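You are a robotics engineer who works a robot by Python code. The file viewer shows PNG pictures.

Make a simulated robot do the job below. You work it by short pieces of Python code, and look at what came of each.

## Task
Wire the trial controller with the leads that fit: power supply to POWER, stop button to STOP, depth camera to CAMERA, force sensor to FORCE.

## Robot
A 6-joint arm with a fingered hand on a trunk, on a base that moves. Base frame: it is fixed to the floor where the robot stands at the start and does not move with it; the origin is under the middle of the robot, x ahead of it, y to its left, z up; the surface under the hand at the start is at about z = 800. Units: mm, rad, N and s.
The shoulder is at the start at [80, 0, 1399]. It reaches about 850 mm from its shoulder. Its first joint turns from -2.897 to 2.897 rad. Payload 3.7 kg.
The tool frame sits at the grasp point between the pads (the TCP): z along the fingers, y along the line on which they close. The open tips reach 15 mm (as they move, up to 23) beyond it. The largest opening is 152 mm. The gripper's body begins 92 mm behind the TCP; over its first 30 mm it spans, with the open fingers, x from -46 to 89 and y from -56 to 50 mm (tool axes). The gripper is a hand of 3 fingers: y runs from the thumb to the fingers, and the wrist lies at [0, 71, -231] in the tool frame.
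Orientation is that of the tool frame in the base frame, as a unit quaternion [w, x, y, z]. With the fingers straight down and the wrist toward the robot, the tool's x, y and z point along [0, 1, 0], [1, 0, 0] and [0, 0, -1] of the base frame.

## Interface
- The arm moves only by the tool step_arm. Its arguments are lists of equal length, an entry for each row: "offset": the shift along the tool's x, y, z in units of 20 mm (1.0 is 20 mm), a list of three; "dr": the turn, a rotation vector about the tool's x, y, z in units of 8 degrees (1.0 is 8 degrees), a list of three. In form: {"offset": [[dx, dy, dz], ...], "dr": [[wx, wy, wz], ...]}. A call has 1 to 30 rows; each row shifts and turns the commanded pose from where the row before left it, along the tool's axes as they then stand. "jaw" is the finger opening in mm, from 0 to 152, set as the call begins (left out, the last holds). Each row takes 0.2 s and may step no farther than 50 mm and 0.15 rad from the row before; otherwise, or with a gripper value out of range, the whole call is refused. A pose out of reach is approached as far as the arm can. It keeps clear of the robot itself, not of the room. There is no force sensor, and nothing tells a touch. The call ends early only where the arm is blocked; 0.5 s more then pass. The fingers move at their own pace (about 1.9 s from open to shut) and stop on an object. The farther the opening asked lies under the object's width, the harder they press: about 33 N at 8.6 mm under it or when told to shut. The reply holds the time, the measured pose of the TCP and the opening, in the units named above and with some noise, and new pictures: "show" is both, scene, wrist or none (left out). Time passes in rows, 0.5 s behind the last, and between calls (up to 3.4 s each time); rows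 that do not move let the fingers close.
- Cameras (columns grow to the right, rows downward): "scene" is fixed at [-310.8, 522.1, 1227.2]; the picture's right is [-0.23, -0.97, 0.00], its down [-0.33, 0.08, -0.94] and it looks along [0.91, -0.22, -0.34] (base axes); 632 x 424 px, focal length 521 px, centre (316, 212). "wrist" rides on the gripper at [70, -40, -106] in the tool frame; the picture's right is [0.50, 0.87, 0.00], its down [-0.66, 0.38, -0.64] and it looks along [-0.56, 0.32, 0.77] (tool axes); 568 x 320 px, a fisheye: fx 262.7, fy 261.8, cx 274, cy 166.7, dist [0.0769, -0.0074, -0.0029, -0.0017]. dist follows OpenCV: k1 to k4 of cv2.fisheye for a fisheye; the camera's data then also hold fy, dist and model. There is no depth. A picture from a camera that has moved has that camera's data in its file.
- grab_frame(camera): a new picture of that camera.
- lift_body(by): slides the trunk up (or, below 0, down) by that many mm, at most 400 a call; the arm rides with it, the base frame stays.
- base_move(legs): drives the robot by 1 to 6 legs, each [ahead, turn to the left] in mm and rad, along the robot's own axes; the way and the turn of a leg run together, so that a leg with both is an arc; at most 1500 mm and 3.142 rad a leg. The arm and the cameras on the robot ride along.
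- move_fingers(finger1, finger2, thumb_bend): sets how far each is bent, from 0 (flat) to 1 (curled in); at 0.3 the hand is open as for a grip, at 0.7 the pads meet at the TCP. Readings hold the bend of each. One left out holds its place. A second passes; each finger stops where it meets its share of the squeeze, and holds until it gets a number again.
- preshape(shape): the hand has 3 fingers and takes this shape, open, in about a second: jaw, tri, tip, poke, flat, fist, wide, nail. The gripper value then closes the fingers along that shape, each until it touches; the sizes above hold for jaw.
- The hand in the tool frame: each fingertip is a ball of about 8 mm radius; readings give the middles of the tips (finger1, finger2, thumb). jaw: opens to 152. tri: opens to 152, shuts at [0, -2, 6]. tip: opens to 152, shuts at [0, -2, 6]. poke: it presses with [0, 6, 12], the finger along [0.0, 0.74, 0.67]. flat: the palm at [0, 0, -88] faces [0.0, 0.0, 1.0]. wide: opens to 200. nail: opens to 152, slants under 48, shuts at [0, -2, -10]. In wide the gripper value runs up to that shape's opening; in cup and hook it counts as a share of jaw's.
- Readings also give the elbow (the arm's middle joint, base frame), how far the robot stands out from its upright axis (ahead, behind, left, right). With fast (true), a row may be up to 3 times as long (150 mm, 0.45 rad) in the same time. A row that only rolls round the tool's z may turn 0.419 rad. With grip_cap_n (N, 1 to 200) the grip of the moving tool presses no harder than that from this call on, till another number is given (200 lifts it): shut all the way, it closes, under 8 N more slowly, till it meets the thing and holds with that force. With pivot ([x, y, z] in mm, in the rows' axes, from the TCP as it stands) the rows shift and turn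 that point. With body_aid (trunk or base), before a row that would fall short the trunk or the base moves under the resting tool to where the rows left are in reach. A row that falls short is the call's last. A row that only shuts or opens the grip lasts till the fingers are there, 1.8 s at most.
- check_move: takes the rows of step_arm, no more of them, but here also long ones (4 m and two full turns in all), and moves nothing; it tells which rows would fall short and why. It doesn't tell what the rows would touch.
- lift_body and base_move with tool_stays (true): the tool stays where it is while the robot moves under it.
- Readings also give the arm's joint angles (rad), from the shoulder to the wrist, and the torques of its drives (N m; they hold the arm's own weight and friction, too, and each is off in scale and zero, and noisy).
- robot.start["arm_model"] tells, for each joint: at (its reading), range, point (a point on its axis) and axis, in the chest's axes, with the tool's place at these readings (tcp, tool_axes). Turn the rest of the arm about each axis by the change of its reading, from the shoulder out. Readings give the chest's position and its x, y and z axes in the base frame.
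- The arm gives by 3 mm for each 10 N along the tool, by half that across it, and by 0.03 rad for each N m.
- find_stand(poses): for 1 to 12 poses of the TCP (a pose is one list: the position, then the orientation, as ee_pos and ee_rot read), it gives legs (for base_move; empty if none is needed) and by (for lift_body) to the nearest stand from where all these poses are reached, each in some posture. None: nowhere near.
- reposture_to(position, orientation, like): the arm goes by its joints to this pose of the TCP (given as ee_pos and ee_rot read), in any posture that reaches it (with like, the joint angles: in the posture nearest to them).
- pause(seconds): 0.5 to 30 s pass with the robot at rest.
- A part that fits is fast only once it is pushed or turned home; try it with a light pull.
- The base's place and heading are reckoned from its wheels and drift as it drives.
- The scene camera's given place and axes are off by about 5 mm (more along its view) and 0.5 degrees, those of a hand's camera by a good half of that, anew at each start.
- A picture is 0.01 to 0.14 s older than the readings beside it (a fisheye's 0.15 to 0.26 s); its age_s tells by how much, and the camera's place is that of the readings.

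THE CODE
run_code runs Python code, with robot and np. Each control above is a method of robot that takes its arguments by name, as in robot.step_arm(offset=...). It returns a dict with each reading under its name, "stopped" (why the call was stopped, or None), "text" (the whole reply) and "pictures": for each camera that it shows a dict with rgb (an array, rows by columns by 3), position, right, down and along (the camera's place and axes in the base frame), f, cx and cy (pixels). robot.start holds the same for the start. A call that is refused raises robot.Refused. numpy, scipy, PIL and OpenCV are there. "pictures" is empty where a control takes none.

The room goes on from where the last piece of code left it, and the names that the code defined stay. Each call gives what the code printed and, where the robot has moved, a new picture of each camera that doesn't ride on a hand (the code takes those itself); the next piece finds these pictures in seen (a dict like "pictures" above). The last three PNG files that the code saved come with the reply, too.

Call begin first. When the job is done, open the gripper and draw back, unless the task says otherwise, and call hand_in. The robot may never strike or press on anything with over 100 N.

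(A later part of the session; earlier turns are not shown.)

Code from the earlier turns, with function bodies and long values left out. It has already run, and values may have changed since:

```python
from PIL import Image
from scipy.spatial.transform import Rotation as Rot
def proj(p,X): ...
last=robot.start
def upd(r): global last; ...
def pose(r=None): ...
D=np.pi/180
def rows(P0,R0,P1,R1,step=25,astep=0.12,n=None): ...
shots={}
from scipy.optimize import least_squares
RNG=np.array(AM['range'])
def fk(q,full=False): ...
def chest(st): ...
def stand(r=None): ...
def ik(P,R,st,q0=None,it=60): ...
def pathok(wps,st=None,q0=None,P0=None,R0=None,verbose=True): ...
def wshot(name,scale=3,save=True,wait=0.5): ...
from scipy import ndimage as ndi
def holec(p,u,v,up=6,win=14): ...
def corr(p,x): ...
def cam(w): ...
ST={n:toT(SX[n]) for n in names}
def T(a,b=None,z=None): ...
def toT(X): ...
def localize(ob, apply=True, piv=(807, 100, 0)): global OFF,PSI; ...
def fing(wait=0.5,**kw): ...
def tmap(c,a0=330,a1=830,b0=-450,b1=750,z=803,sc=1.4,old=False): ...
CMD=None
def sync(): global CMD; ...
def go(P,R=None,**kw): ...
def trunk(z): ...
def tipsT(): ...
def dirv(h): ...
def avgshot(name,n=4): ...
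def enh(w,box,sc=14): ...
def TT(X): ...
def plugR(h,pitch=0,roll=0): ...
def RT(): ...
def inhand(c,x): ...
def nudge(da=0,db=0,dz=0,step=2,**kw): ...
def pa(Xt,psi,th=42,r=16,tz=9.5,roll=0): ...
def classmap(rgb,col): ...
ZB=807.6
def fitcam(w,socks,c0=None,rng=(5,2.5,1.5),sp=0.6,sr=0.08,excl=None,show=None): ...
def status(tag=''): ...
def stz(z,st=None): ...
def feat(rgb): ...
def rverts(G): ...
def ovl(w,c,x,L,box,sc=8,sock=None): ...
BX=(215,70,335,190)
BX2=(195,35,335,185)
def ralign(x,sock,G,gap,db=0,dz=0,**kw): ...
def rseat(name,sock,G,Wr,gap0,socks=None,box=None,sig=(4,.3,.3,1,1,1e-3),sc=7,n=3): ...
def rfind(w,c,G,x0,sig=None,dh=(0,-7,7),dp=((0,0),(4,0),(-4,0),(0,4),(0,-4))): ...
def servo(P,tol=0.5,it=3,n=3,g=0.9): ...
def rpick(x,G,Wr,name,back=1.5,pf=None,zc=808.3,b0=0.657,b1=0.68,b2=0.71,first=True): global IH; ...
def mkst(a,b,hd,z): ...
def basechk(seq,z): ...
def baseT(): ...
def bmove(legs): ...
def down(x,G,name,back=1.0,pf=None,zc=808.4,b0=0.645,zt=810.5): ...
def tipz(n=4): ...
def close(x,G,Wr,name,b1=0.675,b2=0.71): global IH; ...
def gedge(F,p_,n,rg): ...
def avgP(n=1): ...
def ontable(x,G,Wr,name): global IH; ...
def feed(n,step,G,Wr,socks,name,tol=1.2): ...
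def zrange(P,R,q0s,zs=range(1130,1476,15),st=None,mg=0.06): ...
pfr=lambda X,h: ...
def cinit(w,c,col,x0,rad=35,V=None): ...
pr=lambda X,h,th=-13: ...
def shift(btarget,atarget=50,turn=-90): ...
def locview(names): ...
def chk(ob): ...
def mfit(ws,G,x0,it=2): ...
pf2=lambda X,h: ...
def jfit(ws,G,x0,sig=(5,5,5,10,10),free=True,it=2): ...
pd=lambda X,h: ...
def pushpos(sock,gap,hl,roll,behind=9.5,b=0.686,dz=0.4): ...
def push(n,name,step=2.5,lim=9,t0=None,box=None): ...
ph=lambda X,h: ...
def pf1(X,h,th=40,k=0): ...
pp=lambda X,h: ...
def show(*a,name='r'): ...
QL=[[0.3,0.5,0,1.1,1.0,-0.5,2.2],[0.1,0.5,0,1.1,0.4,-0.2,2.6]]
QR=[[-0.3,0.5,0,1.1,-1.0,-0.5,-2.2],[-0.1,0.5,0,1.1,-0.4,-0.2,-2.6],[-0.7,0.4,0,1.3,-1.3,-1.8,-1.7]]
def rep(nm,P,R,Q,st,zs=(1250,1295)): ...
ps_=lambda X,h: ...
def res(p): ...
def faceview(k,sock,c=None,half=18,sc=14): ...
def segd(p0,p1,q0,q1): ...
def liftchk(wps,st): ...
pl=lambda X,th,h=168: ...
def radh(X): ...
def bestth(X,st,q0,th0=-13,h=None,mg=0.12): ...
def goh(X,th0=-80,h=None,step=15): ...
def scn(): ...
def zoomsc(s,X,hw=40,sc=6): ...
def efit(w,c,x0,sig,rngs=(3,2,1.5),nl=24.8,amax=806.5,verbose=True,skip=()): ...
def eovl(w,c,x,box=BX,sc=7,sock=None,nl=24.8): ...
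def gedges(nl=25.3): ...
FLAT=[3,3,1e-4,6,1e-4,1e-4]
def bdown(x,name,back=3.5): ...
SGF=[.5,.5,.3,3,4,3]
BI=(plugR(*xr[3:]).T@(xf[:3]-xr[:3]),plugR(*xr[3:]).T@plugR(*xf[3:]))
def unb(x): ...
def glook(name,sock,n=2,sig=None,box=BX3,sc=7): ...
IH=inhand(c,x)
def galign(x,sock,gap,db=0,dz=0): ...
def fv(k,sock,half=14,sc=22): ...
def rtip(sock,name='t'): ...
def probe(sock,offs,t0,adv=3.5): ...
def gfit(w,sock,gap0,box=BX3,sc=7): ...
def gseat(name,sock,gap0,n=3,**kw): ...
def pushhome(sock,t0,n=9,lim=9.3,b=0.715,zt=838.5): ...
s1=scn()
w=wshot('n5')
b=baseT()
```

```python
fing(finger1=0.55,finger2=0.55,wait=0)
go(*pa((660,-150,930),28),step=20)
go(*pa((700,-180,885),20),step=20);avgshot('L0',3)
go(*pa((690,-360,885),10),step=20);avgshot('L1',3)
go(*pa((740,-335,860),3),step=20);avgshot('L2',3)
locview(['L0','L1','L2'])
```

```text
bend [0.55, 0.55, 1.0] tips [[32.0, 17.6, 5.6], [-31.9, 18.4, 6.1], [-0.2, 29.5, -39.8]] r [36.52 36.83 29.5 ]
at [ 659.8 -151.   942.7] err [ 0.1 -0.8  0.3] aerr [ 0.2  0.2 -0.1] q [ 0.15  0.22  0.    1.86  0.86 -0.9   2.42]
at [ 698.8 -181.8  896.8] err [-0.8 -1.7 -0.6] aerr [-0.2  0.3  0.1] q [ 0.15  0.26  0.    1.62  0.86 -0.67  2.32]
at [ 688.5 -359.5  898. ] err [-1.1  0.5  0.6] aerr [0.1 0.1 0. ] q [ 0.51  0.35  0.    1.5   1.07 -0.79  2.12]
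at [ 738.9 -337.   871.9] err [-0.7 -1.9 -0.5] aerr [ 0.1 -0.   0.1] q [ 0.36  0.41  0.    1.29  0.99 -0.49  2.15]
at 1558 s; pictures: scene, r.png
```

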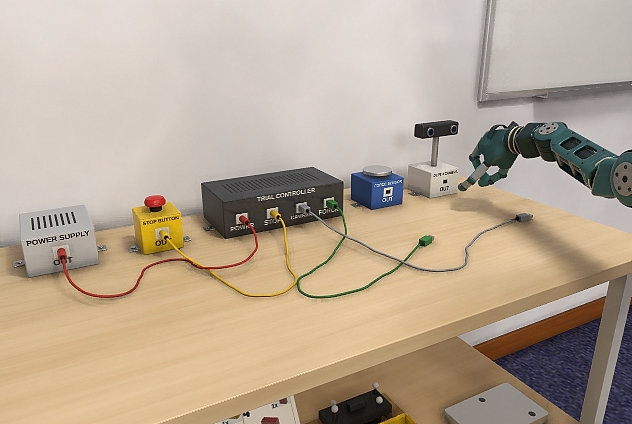

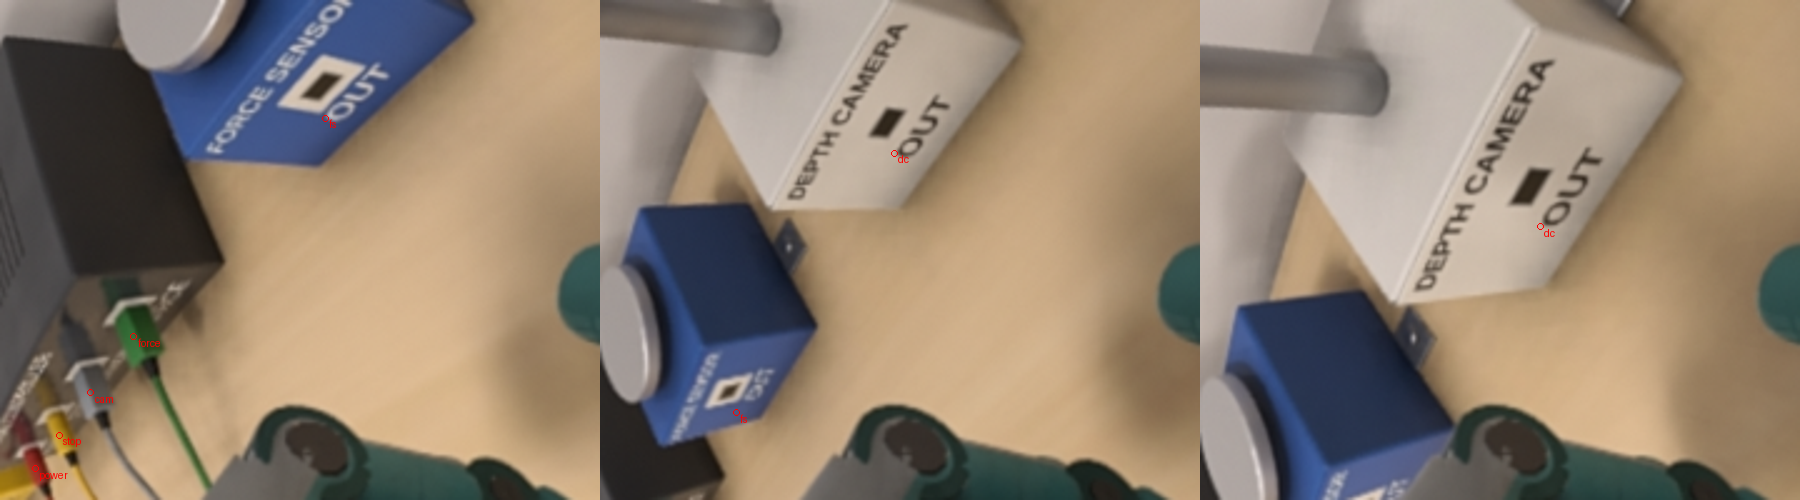

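```python
ST['dc']=np.array([807.4,-325,838.85]);print(ST['dc'],ST['fs'])
ob=[]
for k,n,u,v in [('L0','fs',320,85),('L1','fs',128,391),('L1','dc',287,124),('L2','dc',329,187)]:
    h=holec(shots[k],u/2.5+99.5,v/2.5-.5);print(h);ob.append((k,n,*h))
chk(ob);s=localize(ob,piv=(807,-230,0));sync();chk(ob);print(baseT())
ims=[]
for k,n in [('L0','fs'),('L0','force'),('L0','cam'),('L2','dc')]:
    ims.append(faceview(k,n,c=cam(shots[k]),half=18,sc=12))
Image.fromarray(np.hstack(ims)).save('r.png')
```

```text
[ 807.4  -325.    838.85] [ 807.29 -146.27  838.79]
(np.float64(228.1787800129786), np.float64(34.07943975773308))
(np.float64(151.1598639455782), np.float64(156.184126984127))
(np.float64(214.44525350593318), np.float64(48.701779935275084))
(np.float64(231.88179776908586), np.float64(74.09986962190351))
L0 fs [  0.11 -13.76  13.42]
L1 fs [  0.11 -24.47  12.3 ]
L1 dc [  0.   -12.03  10.4 ]
L2 dc [  0.   -13.37  11.44]
drift [11.08 -3.13 -0.36] view [ 0.36 -0.24 -0.06  0.03  0.03  0.02  0.21 -0.15  0.12  0.02  0.05  0.   -0.35  0.46  0.1  -0.04 -0.03 -0.02] res [ 0.41 -0.3   0.8  -0.19 -0.21 -0.06 -0.34  0.47]
L0 fs [0.11 0.95 0.1 ]
L1 fs [0.11 0.49 1.08]
L1 dc [0.   0.3  0.26]
L2 dc [ 0.   -1.03 -0.17]
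[  37.52 -194.8     0.79]
L0 fs b [ 14.25   7.67  -5.67 -13.  ]
L0 fs z [ 17.67  12.33   4.83  -4.42 -10.83]
L0 force b [ -6.92 -15.17]
L0 force z [12.67  5.92]
L0 cam b [  7.75  -6.92 -15.75]
L0 cam z [12.33  5.42]
L2 dc b [ 5.92 -7.5 ]
L2 dc z [ 4.5  -4.92]
at 1558 s; pictures: r.png
```

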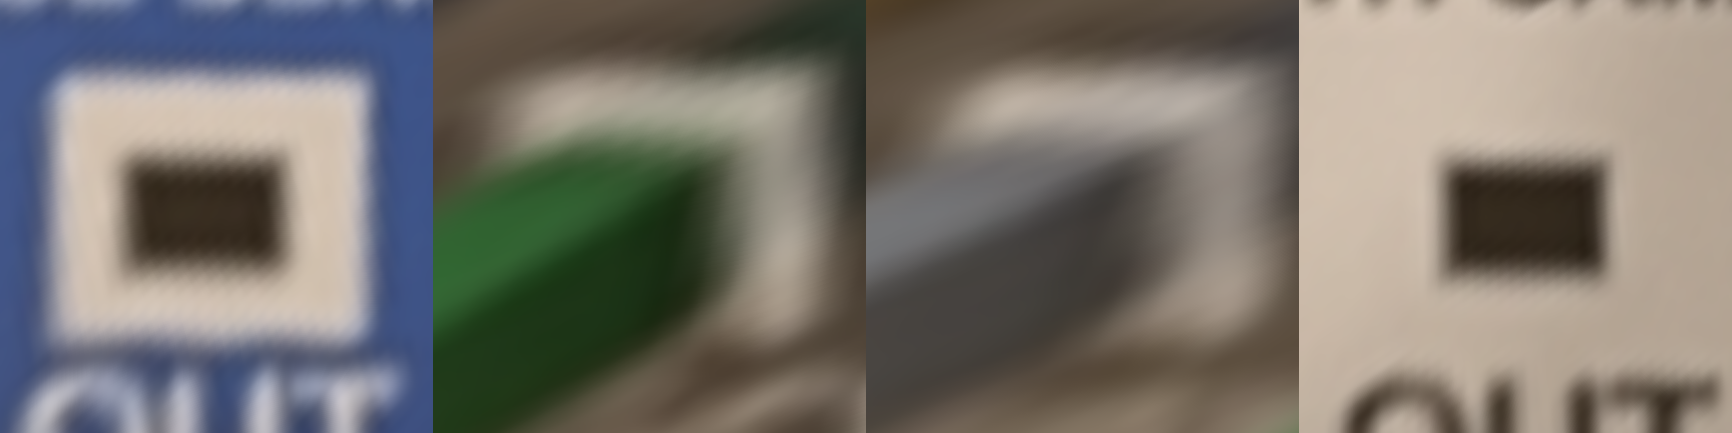

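```python
ST['dc']=np.array([807.4,-325.7,838.85])
TPL=dict(k='L2',c=fitcam(shots['L2'],['dc']));print(TPL['c']['fit'])
go(*pa((640,-375,900),5),step=20)
bmove([[11,0]])
go(*pa((600,-385,845),0),step=12)
w=avgshot('o0',3);c=cam(w)
tmap(c,540,660,-440,-320,807,6).save('map.png');w['pl']=enh(w,BX,7);show(('o0','pl'))
```

```text
(12, 0.1, array([0.06, 0.13, 0.11]))
at [ 638.8 -373.8  913.3] err [-0.8  1.3  0.9] aerr [ 0.1 -0.1 -0.1] q [ 0.56  0.24  0.    1.71  0.96 -0.81  2.27]
stopped None base [  45.  -199.4    0.3] tcp [ 638.2 -372.7  912.6] q [ 0.58  0.22  0.    1.74  0.96 -0.83  2.27] trunk 1295.0
at [ 600.9 -386.   856.9] err [ 1.3 -1.  -0.5] aerr [ 0.1 -0.3 -0.1] q [ 0.63  0.09  0.    1.7   1.08 -0.71  2.09]
at 1563 s; pictures: scene, map.png, r.png
```

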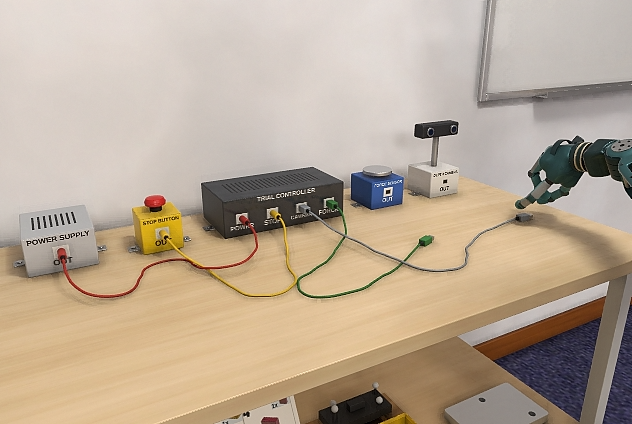

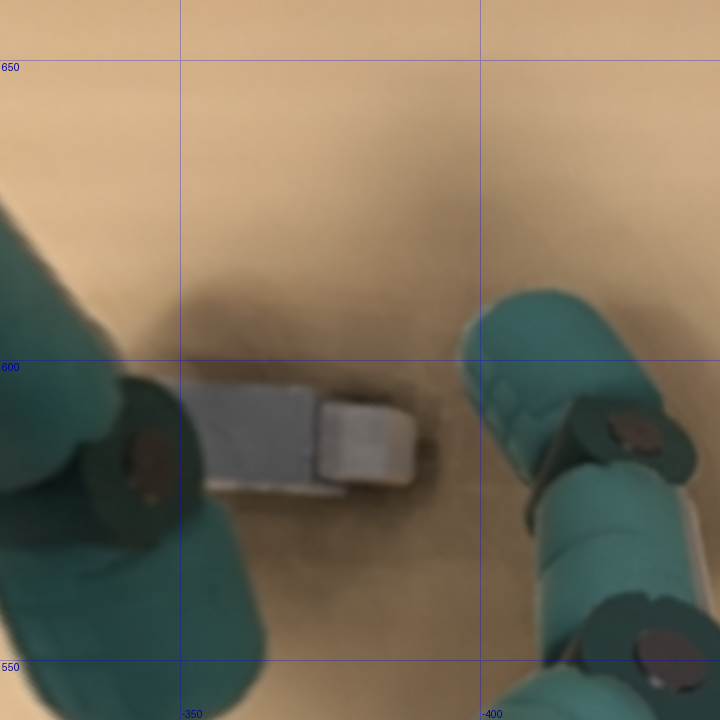

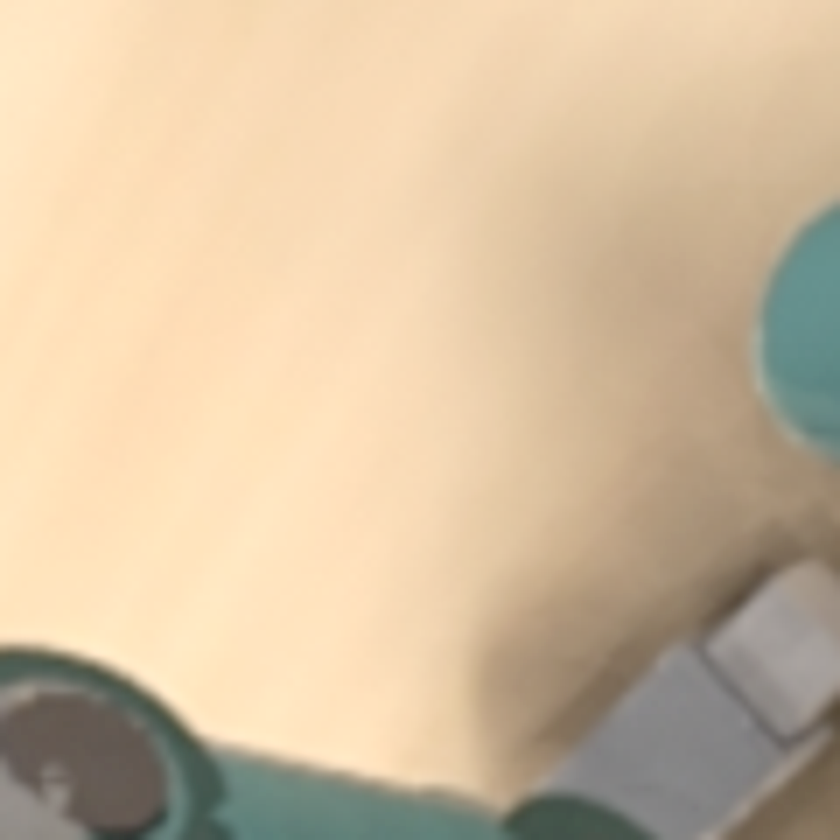

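```python
fing(finger1=0.62,finger2=0.62,wait=0)
pv=np.array([588,-338.]);arcp=lambda ang,rr,z:(pv[0]+rr*np.cos(ang*D),pv[1]+rr*np.sin(ang*D),z)
pf2=lambda X,h:pf1(X,h,k=1)
seq=[(-116,45),(-100,44),(-80,44),(-60,44),(-40,44),(-25,44),(-16,44)]
pathok([pf2(arcp(-116,45,825),0),pf2(arcp(-116,45,811.5),0),pf2(arcp(-16,44,811.5),0)])
go(*pf2(arcp(-116,45,826),0),step=8);print(servo(pf2(arcp(-116,45,824),0)[0],it=2));status()
w=avgshot('o1',2);w['pl']=enh(w,BX,7)
nudge(dz=811.7-tipsT()[:2,2].min(),step=3);status()
off=CMD[0]-pf2(arcp(-116,45,811.7),0)[0]
for ang,rr in seq[1:]:
    P,R=pf2(arcp(ang,rr,811.7),0);go(P+off,R,step=4,free=False,verbose=False)
status()
nudge(0,-3,2);nudge(dz=22,step=6)
fing(finger1=0.57,finger2=0.57,wait=0)
go(*pa((608,-338,835),3),step=8)
w=avgshot('o2',3);c=cam(w);w['pl']=enh(w,BX,7);show(('o1','pl'),('o2','pl'))
tmap(c,540,660,-400,-280,807,6).save('map.png')
```

```text
bend [0.62, 0.62, 1.0] tips [[20.2, 12.0, 6.0], [-20.9, 11.9, 6.1], [-0.2, 29.5, -39.8]] r [23.5  24.05 29.5 ]
  q [ 0.7   0.05  0.    1.7   1.12 -0.78  2.03] worst 0.0 margin 0.86 jump 0.04 elbow [ 168. -231.  955.] min 955
  q [ 0.7   0.05  0.    1.65  1.16 -0.76  1.96] worst 0.0 margin 0.86 jump 0.04 elbow [ 168. -231.  955.] min 955
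  q [ 0.53  0.16  0.    1.52  1.08 -0.59  2.04] worst 0.0 margin 0.86 jump 0.05 elbow [ 204. -240.  963.] min 955
at [ 574.5 -399.4  838.3] err [ 1.  -0.1 -0. ] aerr [ 0.1 -0.1  0. ] q [ 0.7   0.06  0.    1.69  1.12 -0.78  2.02]
[ 0.14  0.92 -0.68]
 tcp [ 573.1 -400.1  834.7] cmd [ 572.8 -398.5  835.9] tips [ 567.8 -420.3  822.3  567.9 -379.2  822.4] tq [-0.71, 9.98, 1.32, 8.09, 0.64, 0.2, 0.01]
 tcp [ 573.7 -397.8  824.7] cmd [ 572.8 -398.5  825.3] tips [ 568.4 -418.   812.3  568.4 -376.9  812.4] tq [-0.73, 10.79, 1.45, 7.93, 0.61, 0.2, -0.02]
 tcp [ 634.9 -370.7  825.7] cmd [ 634.8 -370.2  825.3] tips [ 629.6 -390.9  813.3  629.7 -349.8  813.4] tq [-0.53, 12.35, 1.27, 7.99, 0.57, 0.34, -0.09]
bend [0.56, 0.56, 1.0] tips [[30.1, 17.1, 6.2], [-29.7, 17.8, 5.9], [-0.8, 30.2, -40.3]] r [34.62 34.63 30.21]
at [ 607.5 -337.6  847.2] err [-0.1  0.4 -0.2] aerr [-0.  -0.  -0.2] q [ 0.52  0.04  0.    1.72  1.06 -0.65  2.1 ]
at 1581 s; pictures: scene, r.png, map.png
```

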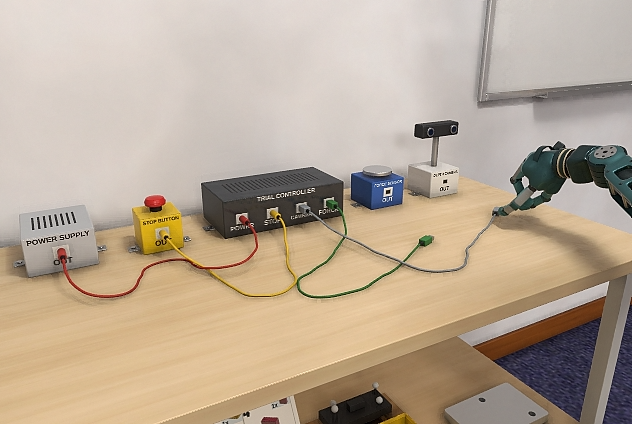

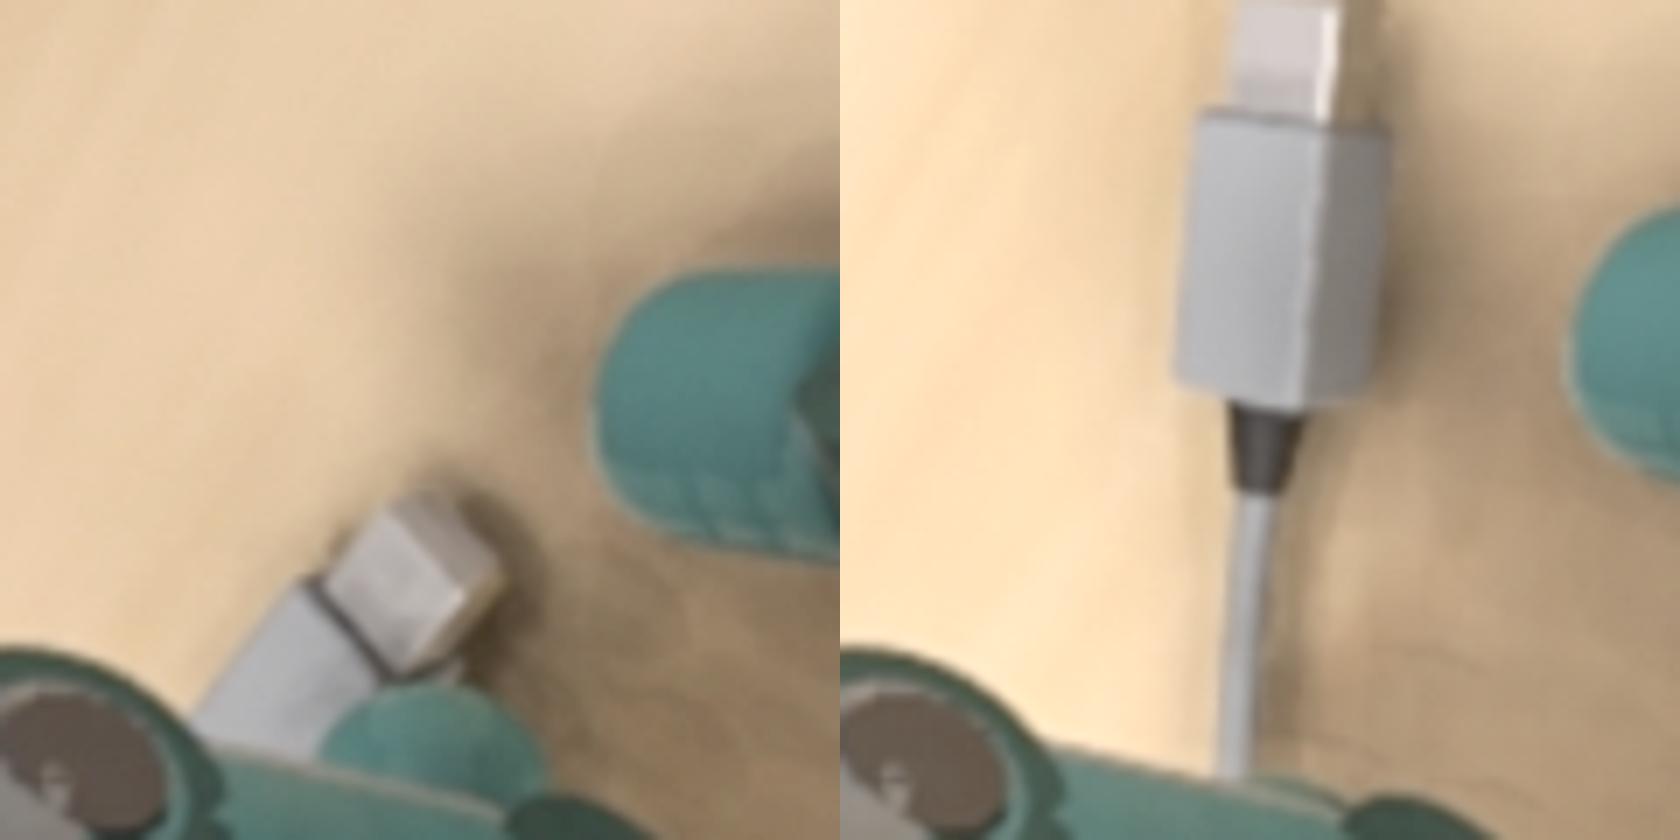

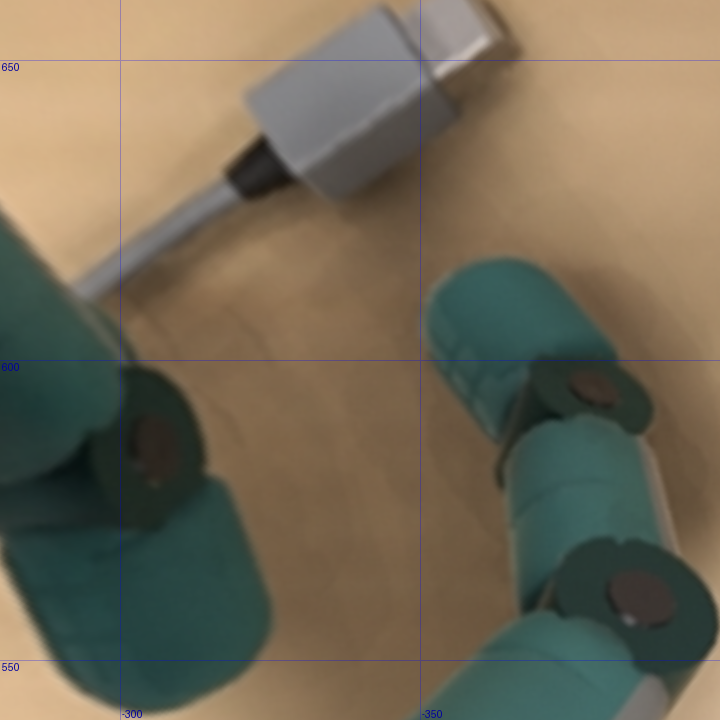

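```python
print(np.array(RNG))
x=efit(w,c,[641,-338,ZB,-57,0,0],FLAT,rngs=(6,4,2,1.5));w['ov']=eovl(w,c,x,box=(215,50,335,170));show(('o2','ov'));xg2=x
for z in [1250,1280,1310,1330]:
    st=stz(z);print(z)
    for X,h in [((642,-339,809),-57),((700,-330,850),-30),((720,-328,850),-13),((760,-326,842),0),((792,-326,841),0)]:
        out=[]
        for q0 in [[0,.5,0,1.2,-1.4,-.6,-1.7],[0,.5,0,1.2,-2,.3,-1.1]]:
            q,e=ik(*pa(X,h),st,q0,it=100)
            if e<.5 and not any(np.abs(q-o).max()<.1 for o in out): out.append(q)
        print('  ',X,h,out)
```

```text
[[-2.86  2.86]
 [-1.15  2.16]
 [ 0.    0.  ]
 [ 0.03  2.57]
 [-2.86  2.86]
 [-2.01  0.96]
 [-3.    3.  ]]
efit [ 641.44 -339.42  807.6   -56.8     0.      0.  ] n 115 mad 0.44
1250
   (642, -339, 809) -57 [array([-0.07,  0.32,  0.  ,  1.42, -1.33, -1.11, -1.83])]
   (700, -330, 850) -30 [array([ 0.08,  0.3 ,  0.  ,  1.6 , -0.79, -0.64, -2.39])]
   (720, -328, 850) -13 []
   (760, -326, 842) 0 [array([ 0.3 ,  0.46,  0.  ,  1.32, -2.43,  0.45, -0.71])]
   (792, -326, 841) 0 [array([ 0.28,  0.56,  0.  ,  1.13, -2.33,  0.38, -0.81])]
1280
   (642, -339, 809) -57 [array([-0.07,  0.32,  0.  ,  1.31, -1.38, -1.09, -1.7 ])]
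   (700, -330, 850) -30 [array([ 0.08,  0.29,  0.  ,  1.5 , -0.91, -0.57, -2.25])]
   (720, -328, 850) -13 []
   (760, -326, 842) 0 [array([ 0.3 ,  0.45,  0.  ,  1.21, -2.24,  0.38, -0.91])]
   (792, -326, 841) 0 [array([ 0.28,  0.57,  0.  ,  1.  , -2.06,  0.31, -1.1 ])]
1310
   (642, -339, 809) -57 [array([-0.07,  0.33,  0.  ,  1.17, -1.45, -1.07, -1.57])]
   (700, -330, 850) -30 [array([ 0.08,  0.29,  0.  ,  1.39, -1.07, -0.51, -2.07])]
   (720, -328, 850) -13 []
   (760, -326, 842) 0 [array([ 0.3 ,  0.46,  0.  ,  1.08, -1.95,  0.31, -1.22])]
   (792, -326, 841) 0 [array([ 0.28,  0.6 ,  0.  ,  0.84, -1.6 ,  0.27, -1.58])]
1330
   (642, -339, 809) -57 [array([-0.07,  0.35,  0.  ,  1.06, -1.5 , -1.06, -1.47])]
   (700, -330, 850) -30 [array([ 0.08,  0.29,  0.  ,  1.31, -1.2 , -0.48, -1.92])]
   (720, -328, 850) -13 []
   (760, -326, 842) 0 [array([ 0.3 ,  0.48,  0.  ,  0.97, -1.67,  0.29, -1.51])]
   (792, -326, 841) 0 [array([ 0.28,  0.63,  0.  ,  0.69, -1.22,  0.29, -1.98])]
at 1581 s; pictures: r.png
```

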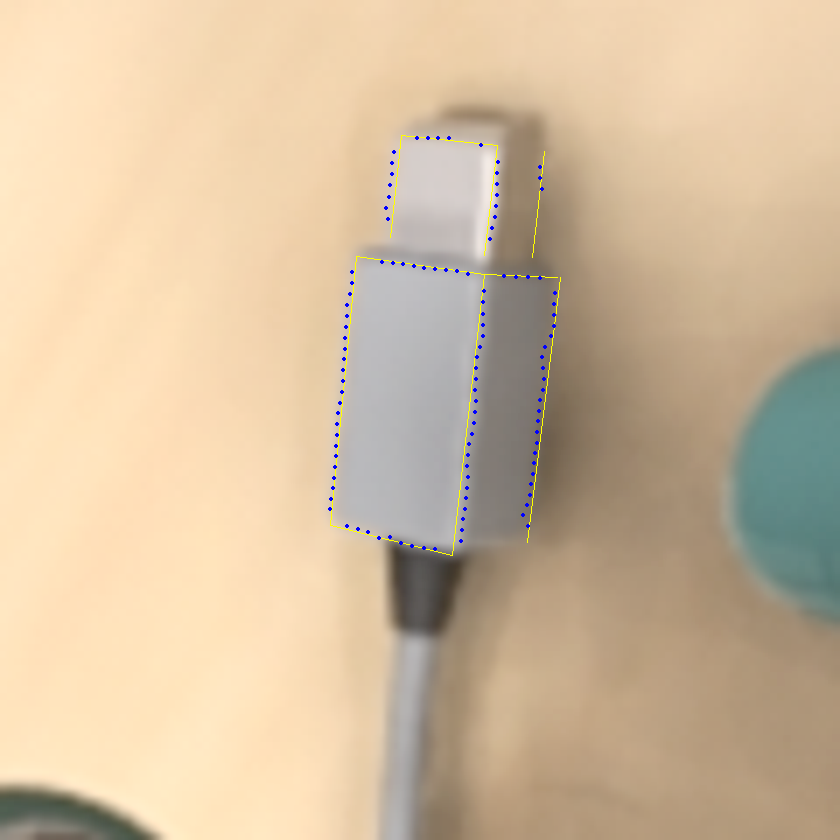

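```python
go(*pa((570,-290,890),15,th=35),step=15)
trunk(1440)
turn=[pa((530,-240,880),45,th=15),pa((500,-230,875),80,th=0),pa((515,-230,880),120,th=-25),pa((520,-230,880),165,th=-35),pa((520,-230,880),-150,th=-32),pa((520,-230,880),-105,th=-15),pa((560,-270,890),-65,th=20),pa((620,-320,880),-57,th=38)]
wv,mg,q=pathok(turn)
if wv<1:
    for P,R in turn: go(P,R,step=20,verbose=False)
    trunk(1310)
    print(last['joint angles'])
def fkb(q,st):
    c_,Rc=chest(st);p_,R_=fk(q)[:2];return c_+Rc@p_,Rc@R_
st=stand()
qa,e=ik(*pa((690,-332,850),-40),st,[0,.5,0,1.2,-1.4,-.6,-1.7],it=100);qb,e2=ik(*pa((750,-326,850),4),st,[0,.5,0,1.2,-2,.3,-1.1],it=100);print(qa,e,qb,e2)
for t in np.linspace(0,1,9):
    P,R=fkb(qa+(qb-qa)*t,st);z_=RT().T@R[:,2];x_=RT().T@R[:,0]
    print(round(t,2),toT(P+R@[0,8,9.5]).round(),'head',round(np.degrees(np.arctan2(z_[1],z_[0]))),'th',round(np.degrees(np.arccos(-z_[2]))),'roll',round(np.degrees(np.arcsin(x_[2]))))
```

```text
at [ 570.1 -291.8  900.9] err [-1.  -2.1 -1.5] aerr [-0.3  0.2 -0. ] q [ 0.51  0.04  0.    2.03  0.87 -1.06  2.37]
trunk 1440.7 None elbow [ 161. -210. 1099.]
  q [ 0.4   0.13  0.    1.54  0.9  -1.31  1.88] worst 0.0 margin 0.7 jump 0.06 elbow [ 200. -225. 1107.] min 1100
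  q [ 0.27  0.22  0.    1.48  0.71 -1.73  1.59] worst 0.0 margin 0.28 jump 0.06 elbow [ 234. -224. 1116.] min 1100
  q [-0.    0.2   0.    1.55  0.24 -1.87  1.11] worst 0.0 margin 0.14 jump 0.06 elbow [ 229. -194. 1113.] min 1100
  q [ 0.05  0.03  0.    1.72  0.02 -1.83  0.23] worst 0.0 margin 0.12 jump 0.07 elbow [ 173. -197. 1101.] min 1100
  q [ 0.22  0.11  0.    1.64 -0.1  -1.85 -0.76] worst 0.0 margin 0.12 jump 0.08 elbow [ 198. -211. 1105.] min 1100
  q [ 0.1   0.28  0.    1.44 -0.44 -1.78 -1.48] worst 0.0 margin 0.12 jump 0.08 elbow [ 257. -207. 1123.] min 1100
  q [-0.13  0.23  0.    1.39 -1.02 -1.34 -1.76] worst 0.0 margin 0.12 jump 0.08 elbow [ 240. -179. 1117.] min 1100
  q [-0.1   0.32  0.    1.   -1.46 -1.07 -1.4 ] worst 0.1 margin 0.12 jump 0.11 elbow [ 268. -180. 1128.] min 1100
trunk 1310.0 None elbow [ 251. -184.  990.]
[-0.098, 0.278, 0.0, 1.581, -1.211, -1.199, -1.974]
[ 0.02  0.32  0.    1.35 -1.25 -0.73 -1.88] 0.002233363871884918 [ 0.34  0.44  0.    1.14 -1.95  0.43 -1.22] 0.006411578253182541
0.0 [ 690. -332.  850.] head -40 th 42 roll 0
0.12 [ 715. -339.  867.] head -34 th 47 roll -1
0.25 [ 735. -342.  881.] head -29 th 50 roll -1
0.38 [ 751. -342.  890.] head -23 th 53 roll -1
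0.5 [ 763. -339.  893.] head -18 th 53 roll 0
0.62 [ 768. -335.  890.] head -13 th 53 roll 1
0.75 [ 769. -331.  881.] head -7 th 50 roll 1
0.88 [ 763. -328.  868.] head -2 th 47 roll 1
1.0 [ 750. -326.  850.] head 4 th 42 roll 0
at 1602 s; pictures: scene
```

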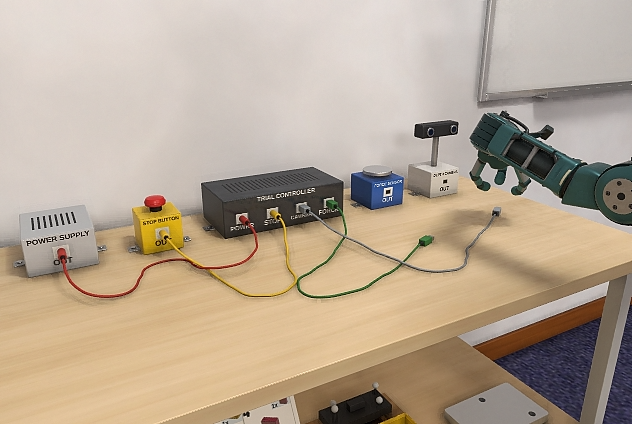

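```python
def jpath(qa,qb,n=12,check=False):
    global CMD
    st=stand();P0,R0=CMD;off=[];dr=[]
    for t in np.linspace(0,1,n+1)[1:]:
        P,R=fkb(qa+(qb-qa)*t,st);o,d=rows(P0,R0,P,R,45,0.14);off+=list(o);dr+=list(d);P0,R0=P,R
    if check: print(robot.check_move(offset=off,dr=dr)['text'][:400]);return
    r=upd(robot.step_arm(offset=off,dr=dr));CMD=(P0,R0)
    Pm,Rm=pose();print('stopped',r['stopped'],[l for l in r['text'].split('\n') if 'reach' in l],'q',r['joint angles'],'err',(Pm-P0).round(1),(Rot.from_matrix(Rm@R0.T).as_rotvec()/D).round(1),'trunk',stand()[3])
    if r['stopped'] or np.linalg.norm(Pm-P0)>6: sync()
    return r
XA=((645,-335,850),-45);XB=((705,-326,850),6)
st=stand()
qa,e=ik(*pa(*XA),st,[0,.5,0,1.2,-1.4,-.6,-1.7],it=100);qb,e2=ik(*pa(*XB),st,[0,.5,0,1.2,-2,.3,-1.1],it=100);print(qa,e,qb,e2)
print([toT(fkb(qa+(qb-qa)*t,st)[0]).round() for t in (0.25,.5,.75)])
go(*pa(*XA),step=15)
jpath(qa,qb,check=True)
r=jpath(qa,qb)
```

```text
[-0.01  0.22  0.    1.5  -1.25 -0.85 -1.89] 0.0016733456908570338 [ 0.4   0.31  0.    1.36 -2.02  0.55 -1.14] 0.0012939653371576956
[array([ 697., -348.,  904.]), array([ 727., -342.,  921.]), array([ 731., -331.,  905.])]
at [ 645.5 -335.9  861.7] err [ 0.8 -1.2 -0.7] aerr [-0.4  0.4 -0. ] q [-0.01  0.22  0.    1.49 -1.25 -0.85 -1.9 ]
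every row is in reach
fingertips at the last pose, as now bent (base frame): [[779.0, -168.0, 846.0], [758.0, -112.0, 846.0], [731.0, -154.0, 872.0]]
stopped None [] q [0.4, 0.312, 0.0, 1.353, -2.0, 0.55, -1.148] err [0.1 0.5 1.5] [ 0.2 -0.1  0.2] trunk 1310.0
at 1606 s; pictures: scene
```

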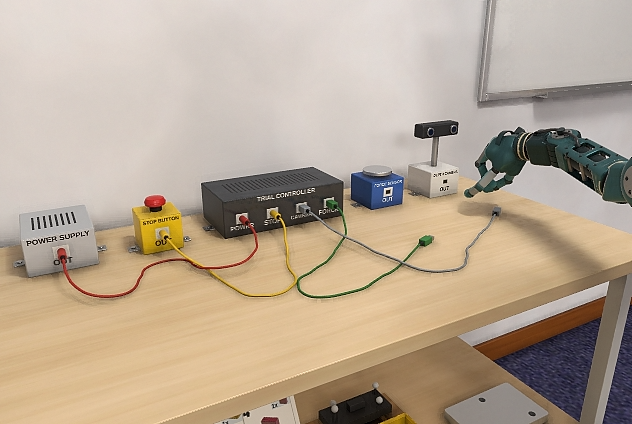

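```python
go(*pa((735,-326,855),2),step=12);avgshot('L3',3)
go(*pa((770,-325.7,842),0),step=8);w=avgshot('L4',4)
ob=[]
for k in ['L3','L4']:
    u,v=proj(cam(shots[k]),T(ST['dc']));g=ndi.gaussian_filter(shots[k]['rgb'].astype(float).mean(2),2.5);u,v=int(u),int(v)
    sub=g[v-14:v+15,u-14:u+15];i,j=np.unravel_index(sub.argmin(),sub.shape);h=holec(shots[k],u-14+j,v-14+i,win=16);print(h);ob.append((k,'dc',*h))
chk(ob)
w['pl']=enh(w,BX2,6);show(('L4','pl'))
go(*pa(*XB),step=12);r=jpath(qb,qa)
```

```text
at [ 734.8 -326.7  867.6] err [ 0.2 -0.7  0.2] aerr [0.3 0.1 0.4] q [ 0.34  0.38  0.    1.26 -2.09  0.43 -1.06]
at [ 769.1 -326.5  854.9] err [-0.5 -0.8  0.5] aerr [-0.1 -0.   0.2] q [ 0.3   0.5   0.    1.01 -1.87  0.31 -1.3 ]
(np.float64(233.57788410419985), np.float64(73.96836788942052))
(np.float64(249.30878077146733), np.float64(109.13778510047167))
L3 dc [ 0.   -0.55  1.49]
L4 dc [ 0.    0.73 -0.64]
at [ 704.3 -325.2  862.1] err [-0.3  0.9 -0.3] aerr [-0.2 -0.3 -0.1] q [ 0.39  0.31  0.    1.36 -2.01  0.54 -1.15]
stopped None [] q [-0.01, 0.211, 0.0, 1.497, -1.255, -0.843, -1.89] err [ 0.2  0.1 -1.5] [-0.3 -0.   0.2] trunk 1310.0
at 1614 s; pictures: scene, r.png
```

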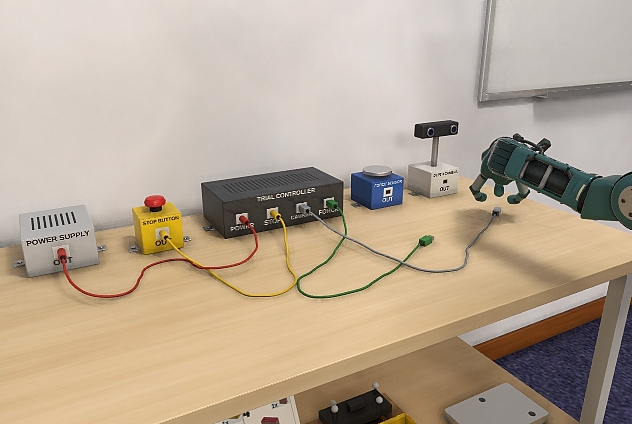

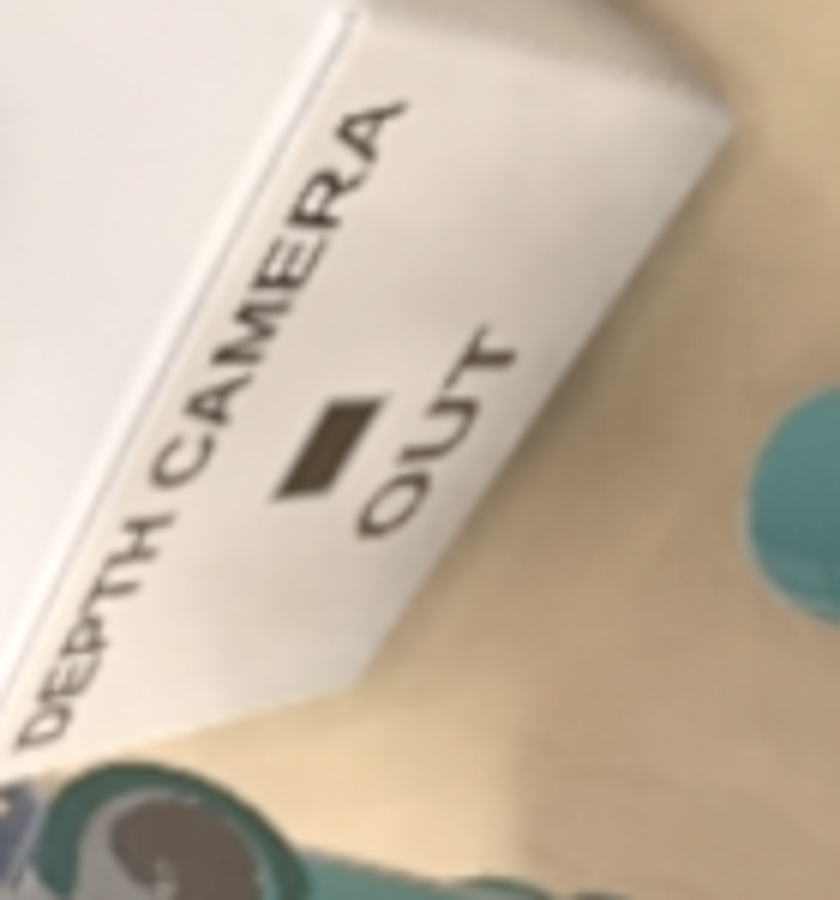

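```python
fitcam_e=fitcam if fitcam.__name__=='fitcam' else fitcam_e
def hp(rgb,s=0.7):
    g=np.log(rgb.astype(np.float32).mean(2)+10);return (ndi.gaussian_filter(g,s)-ndi.gaussian_filter(g,4)).astype(np.float32)
def grid(b0,b1,z0,z1,st=0.8): B_,Z_=np.meshgrid(np.arange(b0,b1,st),np.arange(z0,z1,st));return np.stack([0*B_.ravel(),B_.ravel(),Z_.ravel()],1)
GP=np.r_[grid(-40,40,20,35),grid(-10,10,-7.5,7.5,0.6),grid(-16,16,-25,-12)]
ct=fitcam_e(shots['L4'],['dc']);print(ct['fit']);UVT=proj(ct,TT(GP+ST['dc']))
def bil(im,uv): return ndi.map_coordinates(im,[uv[:,1],uv[:,0]],order=1,mode='nearest')
TV={s:bil(hp(shots['L4']['rgb'],s),UVT) for s in (1.5,0.7)}
def fitdc(w,excl=None):
    c0=cam(w);X=TT(GP+ST['dc']);uv=proj(c0,X);teal=ndi.binary_dilation(classmap(w['rgb'],'grey')[1],iterations=5)
    ok=(uv[:,1]>3)&~(bil(teal.astype(float),uv)>0.2)
    if excl: ok&=np.array([not any(excl(u+du,v+dv) for du,dv in((0,0),(3,3))) for u,v in uv])
    x=np.zeros(7);x[6]=1
    for s in (1.5,0.7):
        I=hp(w['rgb'],s)
        f=lambda z:np.r_[(bil(I,proj(corr(c0,z[:6]),X[ok]))-z[6]*TV[s][ok])/0.25,z[:3]/0.6,z[3:6]/0.08]
        r=least_squares(f,x,diff_step=None,x_scale=[1,1,1,.1,.1,.1,.1],jac='3-point');x=r.x
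    c=corr(c0,x[:6]);c['fit']=(int(ok.sum()),round(float(np.std(r.fun[:-6])*.25),3),(toT(c['position'])-toT(c0['position'])).round(2));return c
def fitcam2(w,socks,excl=None,**kw): return fitdc(w,excl) if socks==['dc'] else fitcam_e(w,socks,excl=excl,**kw)
fitcam=fitcam2
for k in ['L3','L4']:
    c=fitcam(shots[k],['dc']);print(k,c['fit'],proj(c,T(ST['dc'])),[o[2:] for o in ob if o[0]==k])
go(*pa((639,-336,832),-57),step=10)
w=avgshot('o3',2);c=cam(w);x=efit(w,c,xg2,FLAT,rngs=(5,3,1.5))
x=bdown(x,'o4')
w=avgshot('o5',2);w['pl']=enh(w,BX,7);show(('o4','ov'),('o5','pl'))
```

```text
(12, 0.14, array([ 0.5 , -0.33, -0.05]))
L3 (3430, 0.034, array([-0.39,  0.03, -0.5 ])) [233.59  74.28] [(np.float64(233.57788410419985), np.float64(73.96836788942052))]
L4 (3429, 0.001, array([ 0.45, -0.33, -0.03])) [249.36 109.27] [(np.float64(249.30878077146733), np.float64(109.13778510047167))]
at [ 640.1 -335.4  844.1] err [ 1.3  0.3 -0.3] aerr [0. 0. 0.] q [-0.08  0.31  0.    1.29 -1.4  -1.09 -1.68]
efit [ 641.15 -340.08  807.6   -56.6     0.      0.  ] n 121 mad 0.42
bend [0.61, 0.61, 1.0] tips [[21.0, 13.2, 6.0], [-21.9, 13.2, 6.1], [-0.1, 29.4, -40.1]] r [24.8  25.57 29.4 ]
efit [ 640.8  -338.81  807.6   -56.5     0.      0.  ] n 119 mad 0.45
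servo [-2.5  2.  -1.3]
bend [0.63, 0.63, 1.0] tips [[19.0, 11.0, 6.2], [-18.8, 10.5, 6.2], [-0.5, 29.5, -40.1]] r [21.95 21.53 29.5 ]
 tcp [ 637.3 -335.   825.2] cmd [ 637.2 -334.7  826.1] tips [ 619.2 -342.   813.2  651.  -321.7  813.5] tq [-1.06, 14.58, 1.21, 7.72, -0.72, -0.12, -0.03]
 tcp [ 636.3 -335.3  823.7] cmd [ 637.2 -334.7  823.6] tips [ 618.2 -342.4  811.8  650.  -322.   812. ] tq [-0.48, 14.83, 1.36, 7.4, -0.73, -0.11, -0.01]
tips rel [(-9.5, -20.8), (-8.9, 16.9)]
at 1622 s; pictures: scene, r.png
```

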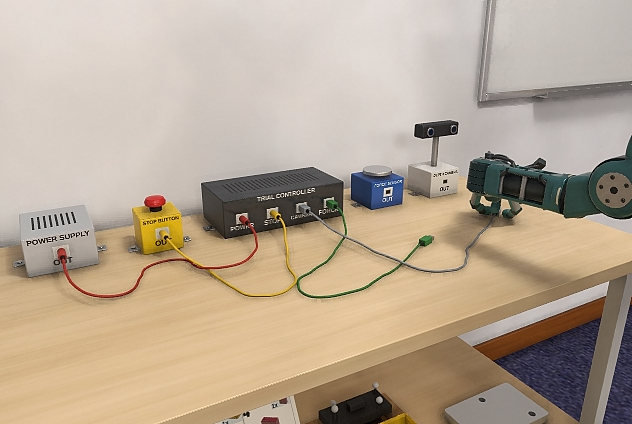

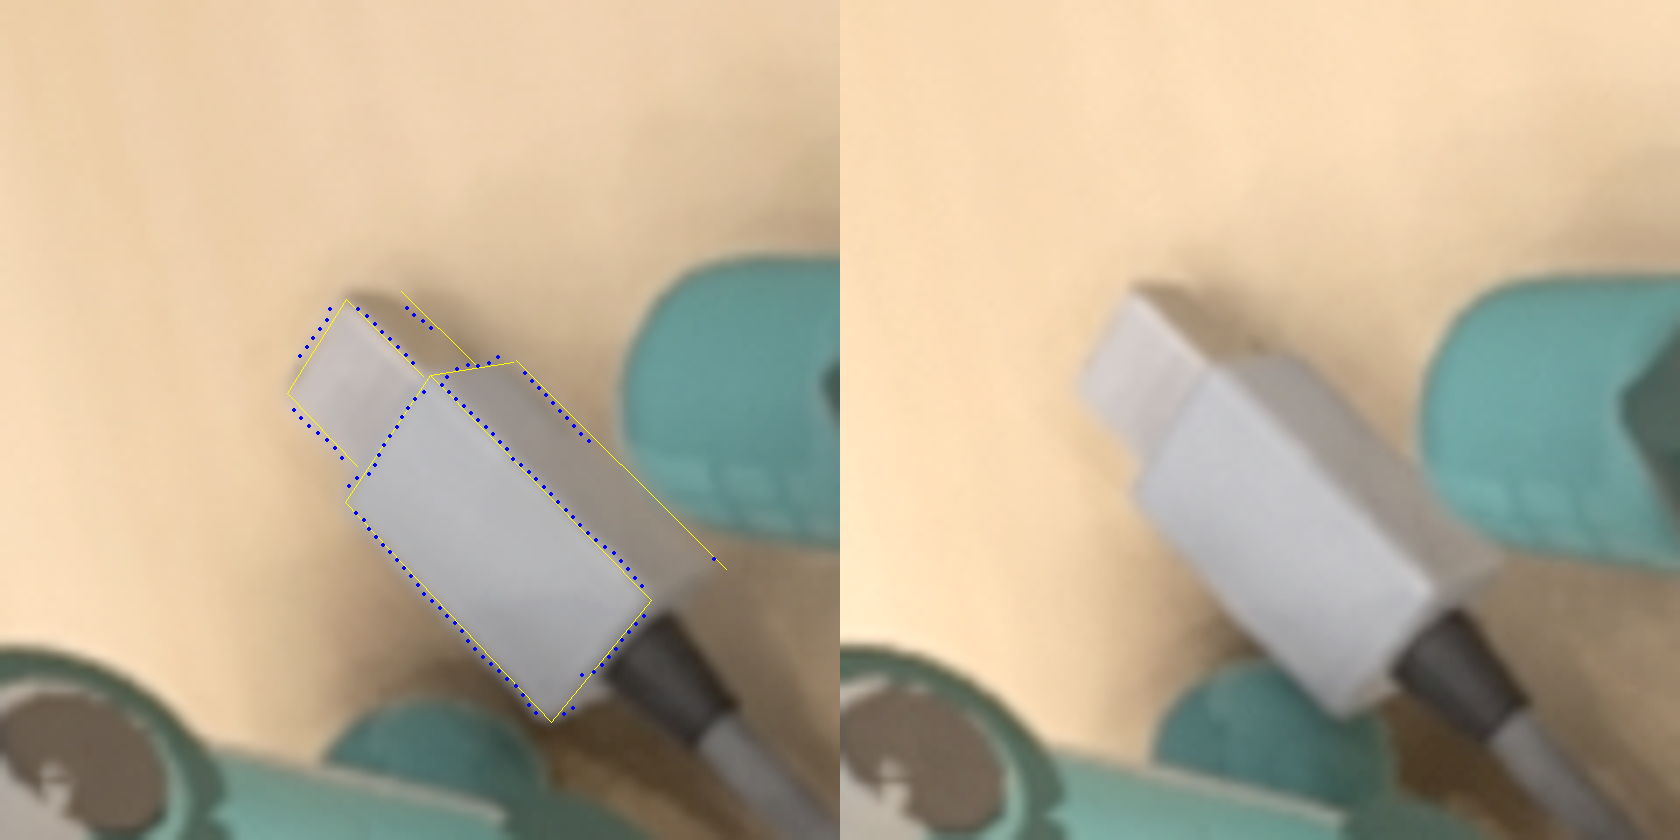

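```python
d_=1.4*dirv(x[3]+90)+1.0*dirv(x[3]);nudge(d_[0],d_[1],0)
fing(finger1=0.648,finger2=0.648,wait=0)
nudge(dz=np.clip(810.5-tipsT()[:2,2].mean(),-2.6,0));status()
fing(finger1=0.715,finger2=0.715,wait=0);status()
def setih(name,x):
    global IH,BI
    w=avgshot(name,3);c=cam(w)
    xf=efit(w,c,x+np.r_[1.5*dirv(x[3]),0,0,0],FLAT,rngs=(5,3,1.5));xr=efit(w,c,xf,SGF)
    BI=(plugR(*xr[3:]).T@(xf[:3]-xr[:3]),plugR(*xr[3:]).T@plugR(*xf[3:]));IH=inhand(c,xf);w['ov']=eovl(w,c,xf);return xf
x=setih('o6',x)
nudge(dz=12,step=4)
w,c,x=glook('o7',None,box=BX);show(('o6','ov'),('o7','ov'))
```

```text
bend [0.64, 0.64, 1.0] tips [[17.1, 10.1, 6.4], [-17.0, 9.6, 6.3], [0.4, 31.0, -39.6]] r [19.86 19.52 31.  ]
 tcp [ 638.7 -334.2  822.3] cmd [ 638.9 -334.8  823.1] tips [ 622.6 -340.9  810.8  651.4 -322.5  811.2] tq [-0.51, 14.59, 1.69, 7.54, -0.69, -0.16, -0.05]
bend [0.65, 0.65, 1.0] tips [[13.3, 7.3, 9.9], [-13.4, 8.3, 9.5], [-0.1, 30.3, -40.2]] r [15.17 15.76 30.3 ]
 tcp [ 638.7 -333.7  824.8] cmd [ 638.9 -334.8  823.1] tips [ 628.2 -342.   812.6  650.  -326.5  812.2] tq [-0.36, 12.61, 1.61, 6.86, -0.39, -0.16, -0.06]
efit [ 641.6  -341.97  807.6   -57.73    0.      0.  ] n 90 mad 0.43
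efit [ 641.71 -341.84  807.62  -59.04    3.22    2.97] n 89 mad 0.19
o7 rigid [ 642.7 -343.6  817.6  -57.7   -0.    -0. ] tip [-150.  -456.1  -21.2] 
   fit [ 642.2 -343.4  817.6  -57.7   -3.4   -0.1] tip [-150.54 -455.85  -22.88] None tq [-0.58, 14.74, 1.57, 7.76] [ 13.3   7.3   9.9 -12.4   7.8   8.9]
at 1627 s; pictures: scene, r.png
```

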